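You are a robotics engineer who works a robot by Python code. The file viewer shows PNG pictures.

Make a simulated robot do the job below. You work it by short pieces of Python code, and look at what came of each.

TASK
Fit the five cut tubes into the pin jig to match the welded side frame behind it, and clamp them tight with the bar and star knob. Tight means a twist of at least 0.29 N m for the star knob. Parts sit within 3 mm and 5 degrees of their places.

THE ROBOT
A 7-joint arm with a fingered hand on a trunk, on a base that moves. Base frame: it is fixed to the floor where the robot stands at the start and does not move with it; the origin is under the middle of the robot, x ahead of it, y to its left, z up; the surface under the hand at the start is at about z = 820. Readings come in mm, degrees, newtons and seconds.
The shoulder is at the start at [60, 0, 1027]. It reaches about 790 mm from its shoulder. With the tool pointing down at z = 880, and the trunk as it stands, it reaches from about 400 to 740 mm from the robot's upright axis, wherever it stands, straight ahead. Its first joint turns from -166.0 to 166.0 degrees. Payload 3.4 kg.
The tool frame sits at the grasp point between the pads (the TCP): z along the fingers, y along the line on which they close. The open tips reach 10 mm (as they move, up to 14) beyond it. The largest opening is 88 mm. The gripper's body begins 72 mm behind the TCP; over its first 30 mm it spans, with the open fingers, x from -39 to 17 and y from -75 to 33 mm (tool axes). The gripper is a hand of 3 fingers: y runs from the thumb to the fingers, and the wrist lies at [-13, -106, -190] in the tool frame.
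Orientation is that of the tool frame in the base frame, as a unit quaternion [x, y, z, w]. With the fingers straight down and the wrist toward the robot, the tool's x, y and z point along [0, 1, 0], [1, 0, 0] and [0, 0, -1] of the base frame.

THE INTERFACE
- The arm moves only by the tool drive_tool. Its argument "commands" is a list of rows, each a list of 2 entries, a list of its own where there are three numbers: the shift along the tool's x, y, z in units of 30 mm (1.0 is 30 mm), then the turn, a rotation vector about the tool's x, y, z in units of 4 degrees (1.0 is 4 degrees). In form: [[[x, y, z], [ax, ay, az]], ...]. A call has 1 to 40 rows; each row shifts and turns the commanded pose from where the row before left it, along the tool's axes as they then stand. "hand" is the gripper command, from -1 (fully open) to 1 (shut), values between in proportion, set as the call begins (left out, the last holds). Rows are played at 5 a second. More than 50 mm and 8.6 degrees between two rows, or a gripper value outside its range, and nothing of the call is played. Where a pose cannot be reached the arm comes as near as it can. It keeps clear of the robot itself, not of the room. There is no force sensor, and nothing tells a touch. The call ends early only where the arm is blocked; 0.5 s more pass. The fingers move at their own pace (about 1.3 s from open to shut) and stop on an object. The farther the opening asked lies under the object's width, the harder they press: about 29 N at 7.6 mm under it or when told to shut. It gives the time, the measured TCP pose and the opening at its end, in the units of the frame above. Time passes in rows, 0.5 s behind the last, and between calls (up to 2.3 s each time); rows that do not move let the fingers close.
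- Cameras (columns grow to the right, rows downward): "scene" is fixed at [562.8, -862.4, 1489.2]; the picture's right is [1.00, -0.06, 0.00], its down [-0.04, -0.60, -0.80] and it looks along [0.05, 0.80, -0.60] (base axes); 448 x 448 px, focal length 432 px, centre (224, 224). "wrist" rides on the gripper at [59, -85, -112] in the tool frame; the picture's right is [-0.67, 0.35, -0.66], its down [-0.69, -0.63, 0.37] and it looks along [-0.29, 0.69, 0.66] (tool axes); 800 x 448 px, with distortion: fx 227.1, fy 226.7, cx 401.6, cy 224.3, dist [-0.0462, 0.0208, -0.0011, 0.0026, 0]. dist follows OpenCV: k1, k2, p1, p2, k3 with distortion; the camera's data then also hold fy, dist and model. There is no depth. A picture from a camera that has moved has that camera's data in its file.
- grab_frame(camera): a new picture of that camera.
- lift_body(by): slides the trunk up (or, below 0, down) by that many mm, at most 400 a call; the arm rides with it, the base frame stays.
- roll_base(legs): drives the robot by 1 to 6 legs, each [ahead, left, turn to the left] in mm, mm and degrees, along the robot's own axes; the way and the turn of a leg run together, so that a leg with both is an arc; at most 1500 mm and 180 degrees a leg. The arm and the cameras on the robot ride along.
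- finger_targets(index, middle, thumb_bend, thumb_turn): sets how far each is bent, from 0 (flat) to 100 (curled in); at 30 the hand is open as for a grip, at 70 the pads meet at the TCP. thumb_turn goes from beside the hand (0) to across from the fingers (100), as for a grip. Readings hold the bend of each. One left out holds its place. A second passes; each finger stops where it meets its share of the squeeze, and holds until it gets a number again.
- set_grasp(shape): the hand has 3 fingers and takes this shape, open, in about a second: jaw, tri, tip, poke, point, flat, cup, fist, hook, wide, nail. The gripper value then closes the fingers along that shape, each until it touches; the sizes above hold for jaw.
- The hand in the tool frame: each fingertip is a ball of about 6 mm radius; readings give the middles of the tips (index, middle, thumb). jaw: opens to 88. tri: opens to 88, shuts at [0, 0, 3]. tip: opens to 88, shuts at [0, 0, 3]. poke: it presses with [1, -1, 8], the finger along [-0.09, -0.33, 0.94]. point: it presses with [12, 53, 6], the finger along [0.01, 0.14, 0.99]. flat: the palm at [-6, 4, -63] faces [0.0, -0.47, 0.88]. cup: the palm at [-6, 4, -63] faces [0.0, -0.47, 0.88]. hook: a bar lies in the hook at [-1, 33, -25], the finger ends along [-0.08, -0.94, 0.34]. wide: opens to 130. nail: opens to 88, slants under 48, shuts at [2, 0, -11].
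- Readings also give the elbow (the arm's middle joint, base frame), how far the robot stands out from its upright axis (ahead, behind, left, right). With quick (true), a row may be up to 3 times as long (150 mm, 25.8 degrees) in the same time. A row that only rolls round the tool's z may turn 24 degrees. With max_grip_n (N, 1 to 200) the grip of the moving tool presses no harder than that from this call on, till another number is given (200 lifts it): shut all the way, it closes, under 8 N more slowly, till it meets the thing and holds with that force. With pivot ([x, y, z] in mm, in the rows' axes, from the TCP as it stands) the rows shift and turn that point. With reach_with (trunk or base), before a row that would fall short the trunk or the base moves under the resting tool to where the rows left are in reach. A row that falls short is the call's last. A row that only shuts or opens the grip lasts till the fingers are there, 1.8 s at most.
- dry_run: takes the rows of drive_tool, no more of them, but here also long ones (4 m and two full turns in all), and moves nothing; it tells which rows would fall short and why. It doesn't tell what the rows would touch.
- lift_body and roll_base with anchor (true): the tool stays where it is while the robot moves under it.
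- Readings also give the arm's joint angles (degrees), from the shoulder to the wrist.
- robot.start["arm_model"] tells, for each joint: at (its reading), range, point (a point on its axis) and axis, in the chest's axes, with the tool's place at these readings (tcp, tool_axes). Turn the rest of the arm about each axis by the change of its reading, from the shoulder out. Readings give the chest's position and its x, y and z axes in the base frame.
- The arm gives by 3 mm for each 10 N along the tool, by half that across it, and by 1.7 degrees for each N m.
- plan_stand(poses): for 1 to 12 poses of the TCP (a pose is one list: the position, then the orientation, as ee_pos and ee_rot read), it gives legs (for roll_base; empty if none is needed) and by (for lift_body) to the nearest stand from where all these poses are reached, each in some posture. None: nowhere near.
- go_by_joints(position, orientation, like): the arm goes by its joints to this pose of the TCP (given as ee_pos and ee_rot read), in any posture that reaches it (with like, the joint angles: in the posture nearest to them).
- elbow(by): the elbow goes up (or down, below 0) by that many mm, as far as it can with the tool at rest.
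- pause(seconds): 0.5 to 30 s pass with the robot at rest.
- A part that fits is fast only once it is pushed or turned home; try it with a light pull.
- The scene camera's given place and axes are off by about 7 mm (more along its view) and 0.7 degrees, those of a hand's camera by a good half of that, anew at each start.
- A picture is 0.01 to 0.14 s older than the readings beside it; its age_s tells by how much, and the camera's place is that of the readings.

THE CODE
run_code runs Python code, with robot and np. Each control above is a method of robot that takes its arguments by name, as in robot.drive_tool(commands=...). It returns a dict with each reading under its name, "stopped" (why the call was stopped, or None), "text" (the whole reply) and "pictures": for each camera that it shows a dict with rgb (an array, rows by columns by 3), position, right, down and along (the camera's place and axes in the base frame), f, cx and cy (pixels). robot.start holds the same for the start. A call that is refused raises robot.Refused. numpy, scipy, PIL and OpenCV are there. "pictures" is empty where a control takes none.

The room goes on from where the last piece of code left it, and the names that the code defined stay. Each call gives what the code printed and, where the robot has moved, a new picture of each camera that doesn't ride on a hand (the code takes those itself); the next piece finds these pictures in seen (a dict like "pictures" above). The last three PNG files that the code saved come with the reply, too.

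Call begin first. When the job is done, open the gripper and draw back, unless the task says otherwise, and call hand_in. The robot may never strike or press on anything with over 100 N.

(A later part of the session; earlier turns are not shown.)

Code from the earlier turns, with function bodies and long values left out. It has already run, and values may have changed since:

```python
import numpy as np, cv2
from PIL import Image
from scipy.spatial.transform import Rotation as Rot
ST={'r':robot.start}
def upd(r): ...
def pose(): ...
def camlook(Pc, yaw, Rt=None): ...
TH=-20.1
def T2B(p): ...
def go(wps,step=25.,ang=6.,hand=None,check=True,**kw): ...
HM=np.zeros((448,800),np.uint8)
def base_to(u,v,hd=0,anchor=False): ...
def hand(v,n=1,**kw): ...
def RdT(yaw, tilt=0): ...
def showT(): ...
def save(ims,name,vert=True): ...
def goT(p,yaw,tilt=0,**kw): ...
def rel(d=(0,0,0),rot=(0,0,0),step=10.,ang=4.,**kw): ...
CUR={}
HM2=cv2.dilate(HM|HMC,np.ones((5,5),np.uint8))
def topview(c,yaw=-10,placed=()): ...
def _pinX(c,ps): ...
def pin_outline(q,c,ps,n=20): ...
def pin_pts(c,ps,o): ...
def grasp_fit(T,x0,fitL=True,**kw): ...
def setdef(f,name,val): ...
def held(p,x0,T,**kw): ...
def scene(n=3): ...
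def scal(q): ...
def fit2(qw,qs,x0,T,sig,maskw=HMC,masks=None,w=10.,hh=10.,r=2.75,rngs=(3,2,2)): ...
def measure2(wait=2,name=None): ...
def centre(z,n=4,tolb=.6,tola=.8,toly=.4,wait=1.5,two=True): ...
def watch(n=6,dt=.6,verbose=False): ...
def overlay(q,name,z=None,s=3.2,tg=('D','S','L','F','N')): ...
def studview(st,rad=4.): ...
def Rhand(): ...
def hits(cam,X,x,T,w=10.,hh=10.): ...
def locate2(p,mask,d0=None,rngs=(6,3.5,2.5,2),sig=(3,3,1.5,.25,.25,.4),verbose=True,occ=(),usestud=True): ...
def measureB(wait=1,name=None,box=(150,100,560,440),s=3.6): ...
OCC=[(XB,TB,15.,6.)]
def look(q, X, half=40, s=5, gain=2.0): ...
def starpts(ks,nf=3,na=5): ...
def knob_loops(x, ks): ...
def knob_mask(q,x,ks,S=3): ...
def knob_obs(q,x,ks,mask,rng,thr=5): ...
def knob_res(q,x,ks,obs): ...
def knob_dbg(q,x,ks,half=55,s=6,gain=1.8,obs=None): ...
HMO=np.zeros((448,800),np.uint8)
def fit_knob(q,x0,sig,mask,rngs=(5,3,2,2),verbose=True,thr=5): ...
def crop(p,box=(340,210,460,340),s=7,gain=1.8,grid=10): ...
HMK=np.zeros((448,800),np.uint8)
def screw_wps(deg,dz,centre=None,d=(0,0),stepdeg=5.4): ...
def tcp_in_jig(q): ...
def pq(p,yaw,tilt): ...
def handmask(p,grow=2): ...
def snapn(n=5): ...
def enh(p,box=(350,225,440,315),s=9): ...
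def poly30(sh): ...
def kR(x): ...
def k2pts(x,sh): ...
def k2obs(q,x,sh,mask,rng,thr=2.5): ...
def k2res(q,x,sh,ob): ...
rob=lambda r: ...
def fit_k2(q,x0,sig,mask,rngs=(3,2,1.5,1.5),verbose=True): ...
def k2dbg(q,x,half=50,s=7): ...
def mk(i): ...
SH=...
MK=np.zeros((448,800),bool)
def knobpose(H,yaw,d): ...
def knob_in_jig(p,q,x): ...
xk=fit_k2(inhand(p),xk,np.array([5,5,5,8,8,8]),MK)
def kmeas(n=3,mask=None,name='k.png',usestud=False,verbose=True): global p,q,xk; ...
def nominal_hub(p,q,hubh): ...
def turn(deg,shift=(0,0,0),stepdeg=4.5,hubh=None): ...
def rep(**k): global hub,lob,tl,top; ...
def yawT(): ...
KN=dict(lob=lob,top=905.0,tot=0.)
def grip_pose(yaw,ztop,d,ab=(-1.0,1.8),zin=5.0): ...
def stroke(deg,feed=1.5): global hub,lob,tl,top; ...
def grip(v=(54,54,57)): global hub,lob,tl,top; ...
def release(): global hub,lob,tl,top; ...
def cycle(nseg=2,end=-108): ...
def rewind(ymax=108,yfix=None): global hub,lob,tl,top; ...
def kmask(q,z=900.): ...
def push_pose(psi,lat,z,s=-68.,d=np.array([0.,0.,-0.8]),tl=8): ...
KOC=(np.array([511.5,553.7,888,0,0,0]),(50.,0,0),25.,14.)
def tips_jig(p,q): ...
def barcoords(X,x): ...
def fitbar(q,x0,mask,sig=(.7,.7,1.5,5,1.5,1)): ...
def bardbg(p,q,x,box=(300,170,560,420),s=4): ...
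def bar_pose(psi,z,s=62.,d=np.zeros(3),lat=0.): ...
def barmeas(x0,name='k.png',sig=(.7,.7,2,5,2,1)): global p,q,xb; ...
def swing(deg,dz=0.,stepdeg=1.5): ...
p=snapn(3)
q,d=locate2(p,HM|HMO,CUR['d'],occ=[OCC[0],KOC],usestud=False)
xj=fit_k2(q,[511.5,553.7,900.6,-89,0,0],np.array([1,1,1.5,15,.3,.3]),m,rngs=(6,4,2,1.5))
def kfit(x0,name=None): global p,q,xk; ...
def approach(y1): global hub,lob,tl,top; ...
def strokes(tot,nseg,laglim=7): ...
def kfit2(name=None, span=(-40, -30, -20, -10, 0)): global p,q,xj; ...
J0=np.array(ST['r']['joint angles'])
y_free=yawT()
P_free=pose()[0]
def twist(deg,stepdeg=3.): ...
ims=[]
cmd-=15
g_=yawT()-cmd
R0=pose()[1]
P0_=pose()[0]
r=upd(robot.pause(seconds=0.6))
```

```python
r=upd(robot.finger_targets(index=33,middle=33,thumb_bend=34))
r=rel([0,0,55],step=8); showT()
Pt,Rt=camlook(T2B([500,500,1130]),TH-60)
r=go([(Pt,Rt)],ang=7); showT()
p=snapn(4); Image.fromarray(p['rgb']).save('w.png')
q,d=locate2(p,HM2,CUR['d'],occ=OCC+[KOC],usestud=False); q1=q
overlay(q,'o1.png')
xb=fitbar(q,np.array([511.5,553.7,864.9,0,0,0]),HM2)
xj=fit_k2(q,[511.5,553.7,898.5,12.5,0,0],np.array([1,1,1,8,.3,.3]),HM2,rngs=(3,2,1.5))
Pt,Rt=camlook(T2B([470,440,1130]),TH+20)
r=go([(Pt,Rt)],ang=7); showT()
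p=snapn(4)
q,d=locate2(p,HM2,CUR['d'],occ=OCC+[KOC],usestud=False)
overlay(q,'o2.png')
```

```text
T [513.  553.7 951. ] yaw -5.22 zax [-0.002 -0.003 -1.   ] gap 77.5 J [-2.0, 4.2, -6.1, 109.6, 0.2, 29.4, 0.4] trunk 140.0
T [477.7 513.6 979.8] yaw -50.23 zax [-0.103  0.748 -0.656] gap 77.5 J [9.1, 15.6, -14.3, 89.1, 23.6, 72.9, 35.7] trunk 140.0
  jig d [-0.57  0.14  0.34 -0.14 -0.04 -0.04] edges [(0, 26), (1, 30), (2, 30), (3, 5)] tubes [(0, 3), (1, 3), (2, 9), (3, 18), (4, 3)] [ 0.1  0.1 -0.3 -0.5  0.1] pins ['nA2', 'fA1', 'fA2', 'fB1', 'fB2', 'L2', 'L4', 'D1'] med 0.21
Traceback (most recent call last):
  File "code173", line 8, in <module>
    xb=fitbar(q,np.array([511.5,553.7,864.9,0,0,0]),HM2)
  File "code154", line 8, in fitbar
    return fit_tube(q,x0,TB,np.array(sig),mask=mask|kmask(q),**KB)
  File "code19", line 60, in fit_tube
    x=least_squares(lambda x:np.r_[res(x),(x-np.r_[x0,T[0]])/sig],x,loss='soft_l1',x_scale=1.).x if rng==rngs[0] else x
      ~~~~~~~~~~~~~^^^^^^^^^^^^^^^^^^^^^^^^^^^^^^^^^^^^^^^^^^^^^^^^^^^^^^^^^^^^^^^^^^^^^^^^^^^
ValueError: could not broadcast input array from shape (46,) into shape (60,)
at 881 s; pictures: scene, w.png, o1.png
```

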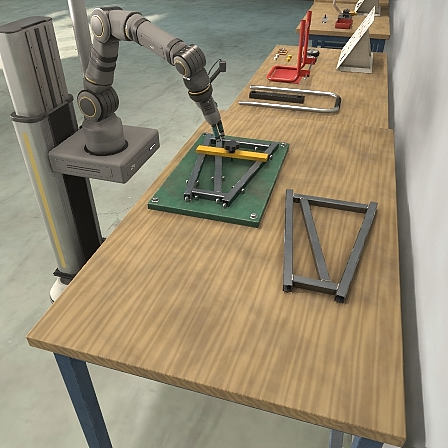

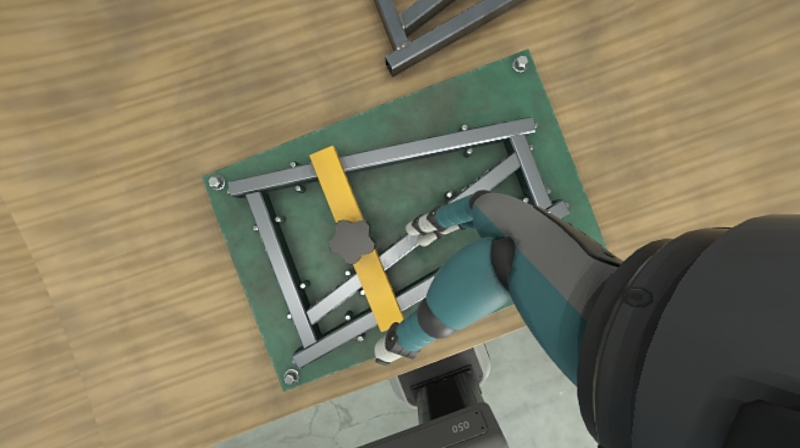

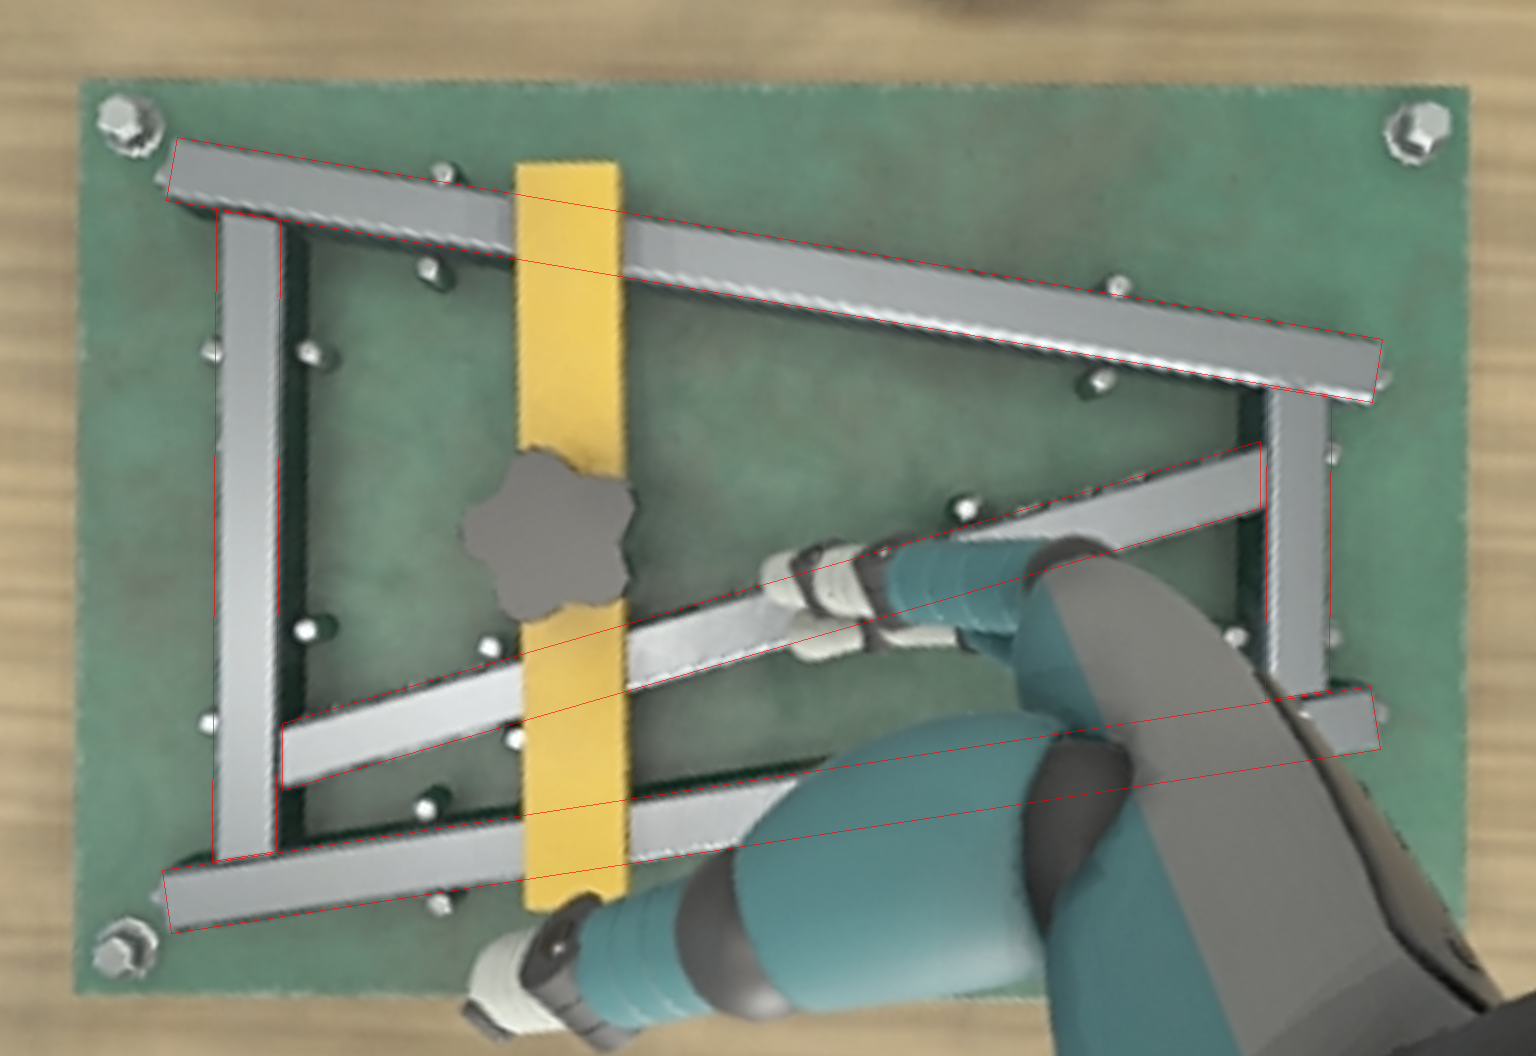

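```python
xj=fit_k2(q,[511.5,553.7,898.5,12.5,0,0],np.array([1,1,1,8,.3,.3]),HM2,rngs=(3,2,1.5))
Pt,Rt=camlook(T2B([400,500,1120]),TH+30)
r=go([(Pt,Rt)],ang=7); showT()
p=snapn(4); Image.fromarray(p['rgb']).save('w.png')
q,d=locate2(p,HM2,CUR['d'],occ=OCC+[KOC],usestud=False)
overlay(q,'o2.png')
try: xb=fitbar(q,np.array([511.5,553.7,864.9,0,0,0]),HM2)
except Exception as e: print('bar fit',e)
xj=fit_k2(q,[511.5,553.7,898.5,12.5,0,0],np.array([1,1,1,8,.3,.3]),HM2,rngs=(3,2,1.5))
```

```text
k2 [511.69, 553.59, 897.18, 13.33, 0.1, -0.14] [69, 44] med 0.27 sd [0.07 0.17 0.54 0.28 0.29 0.28]
T [381.7 479.6 969. ] yaw 38.97 zax [-0.742 -0.099 -0.663] gap 77.5 J [15.0, 21.4, -3.7, 82.6, 7.0, 94.0, -44.0] trunk 140.0
  jig d [ 2.5   0.7  -0.66 -0.17  0.21 -0.12] edges [(0, 14), (1, 21), (2, 24), (3, 21)] tubes [(0, 3), (2, 10), (3, 11), (4, 6)] [-0.1 -0.  -0.2  0.1 -0.3] pins ['nA1', 'nA2', 'fA1', 'fS1', 'L2', 'L4', 'D1', 'D2'] med 0.23
bar fit could not broadcast input array from shape (77,) into shape (91,)
k2 [512.91, 554.46, 896.65, 13.06, -0.01, -0.07] [68, 46] med 0.15 sd [0.22 0.11 0.45 0.25 0.27 0.25]
at 884 s; pictures: scene, w.png, o2.png
```

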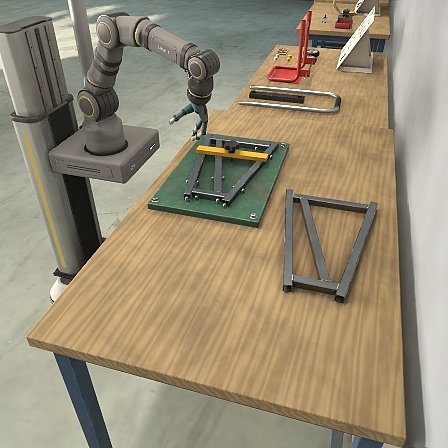

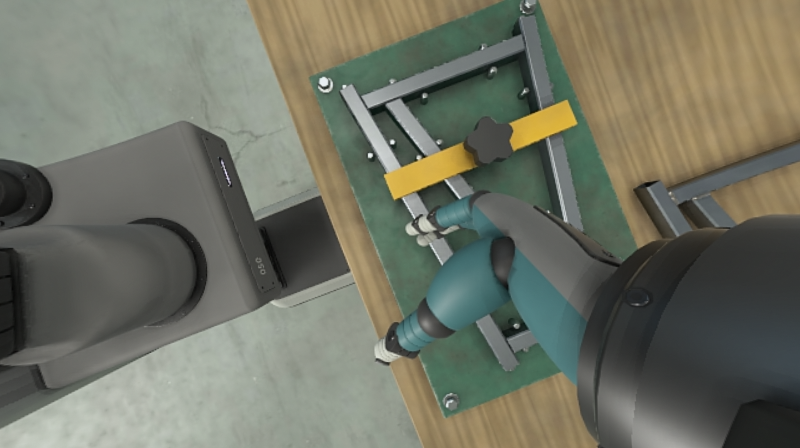

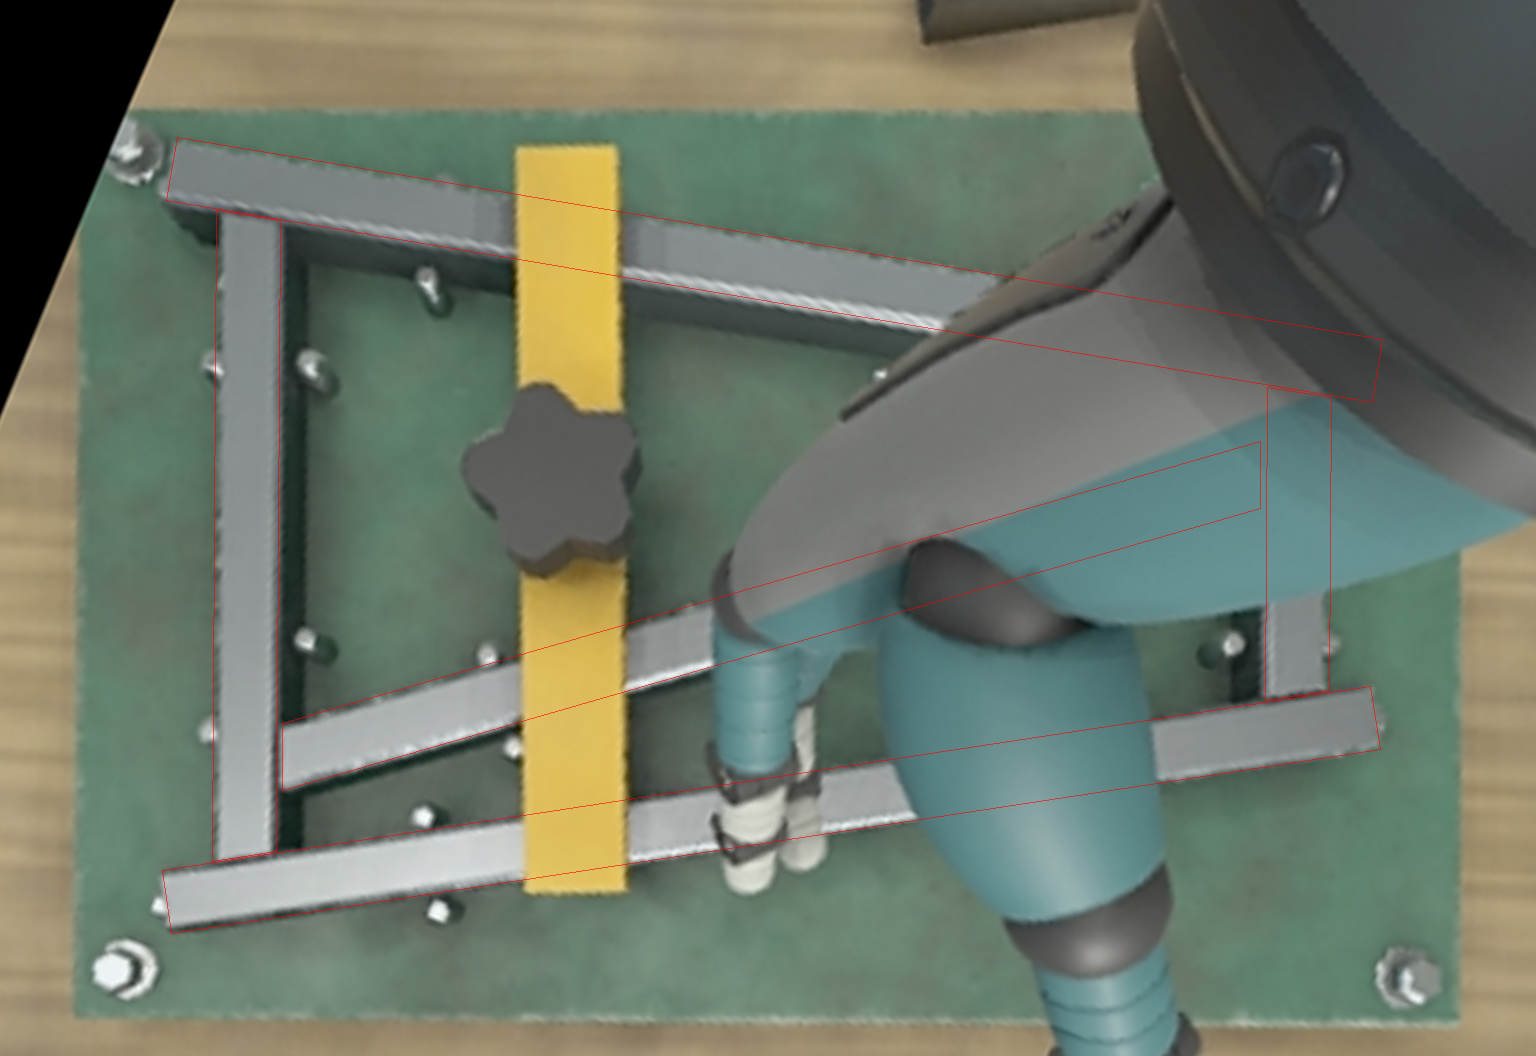

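```python
r=goT([400,520,1010],0,ang=7); r=hand(-1,3)
r=base_to(-220,573,0); showT()
r=upd(robot.pause(seconds=3))
s=scene(4); s0=robot.start['pictures']['scene']
a=cv2.resize(s0['rgb'],None,fx=2,fy=2,interpolation=cv2.INTER_CUBIC); b=cv2.resize(s['rgb'][:,:448],None,fx=2,fy=2,interpolation=cv2.INTER_CUBIC)
save([a,b],'cmp.png',False); save([crop(s,(140,115,390,315),5,1.3,0)],'s.png')
```

```text
base [-225.7  576.4   -0.7]
T [ 186.5  514.5 1008.3] yaw -0.42 zax [-0.     0.003 -1.   ] gap 85.8 J [12.0, -20.4, -3.0, 122.9, 12.6, 42.4, -22.5] trunk 140.0
at 893 s; pictures: scene, cmp.png, s.png
```

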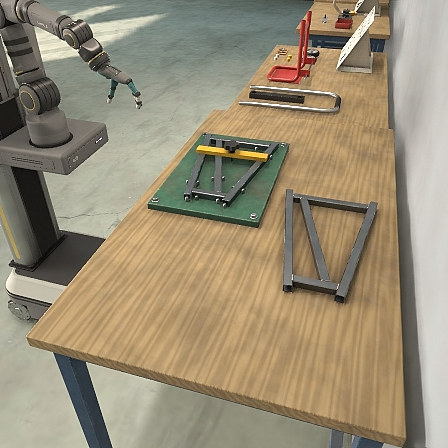

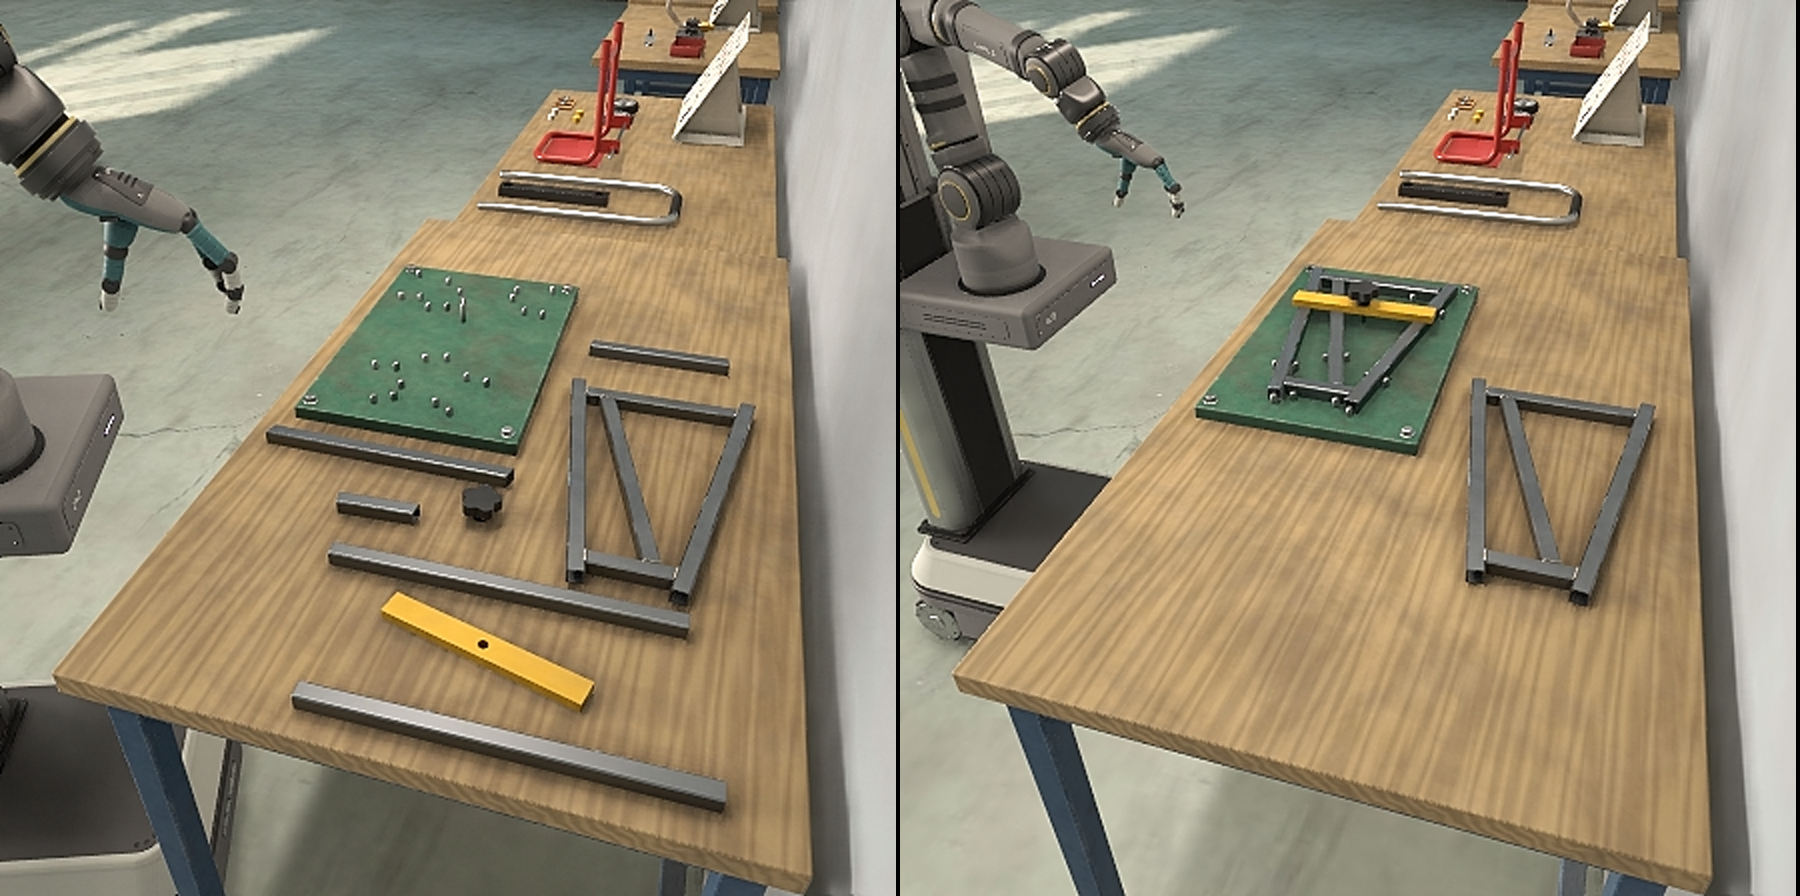

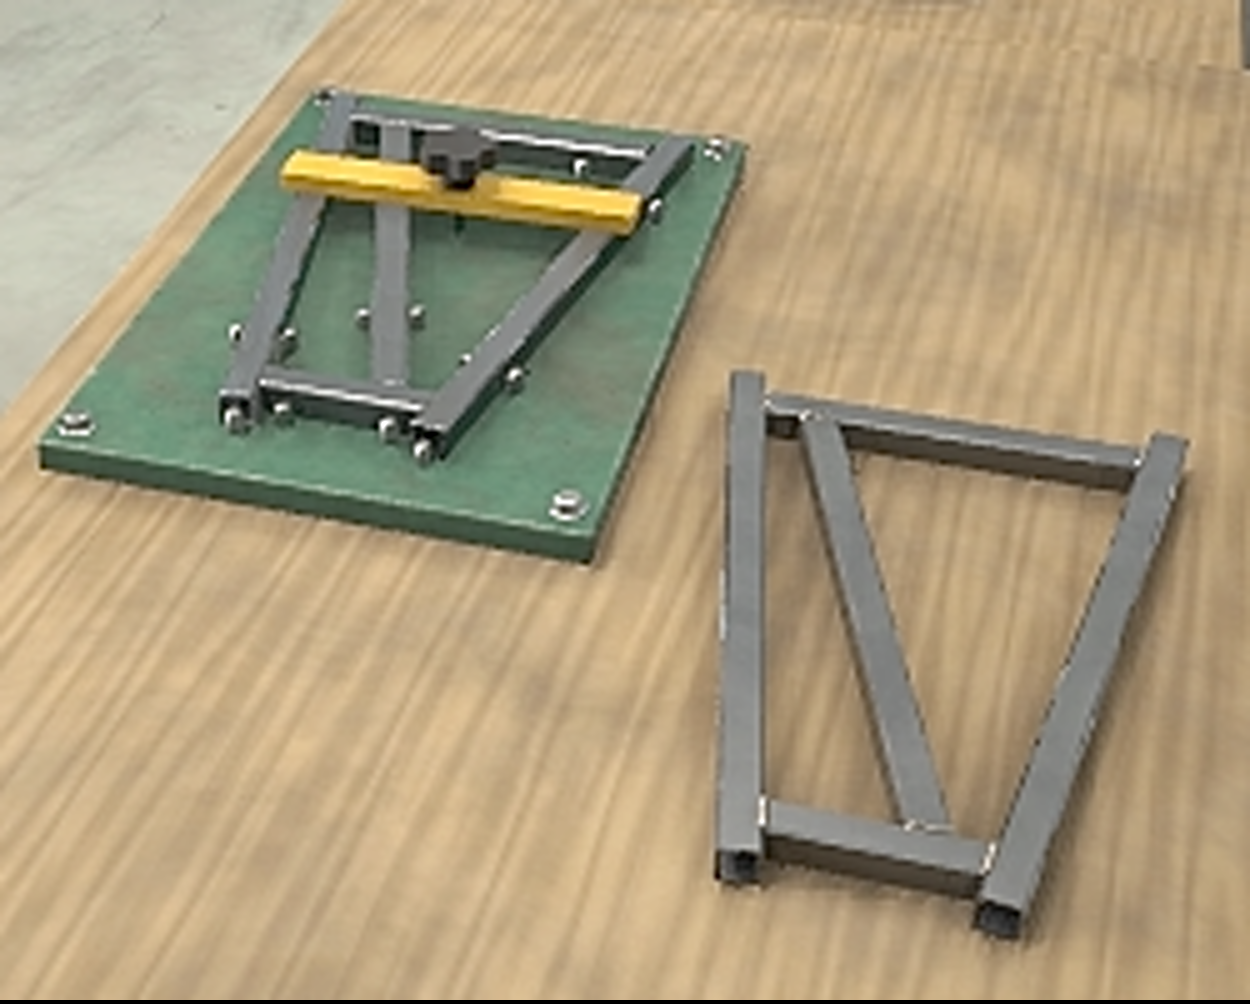

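Request:
hand_in()

```text
Handed in.
```

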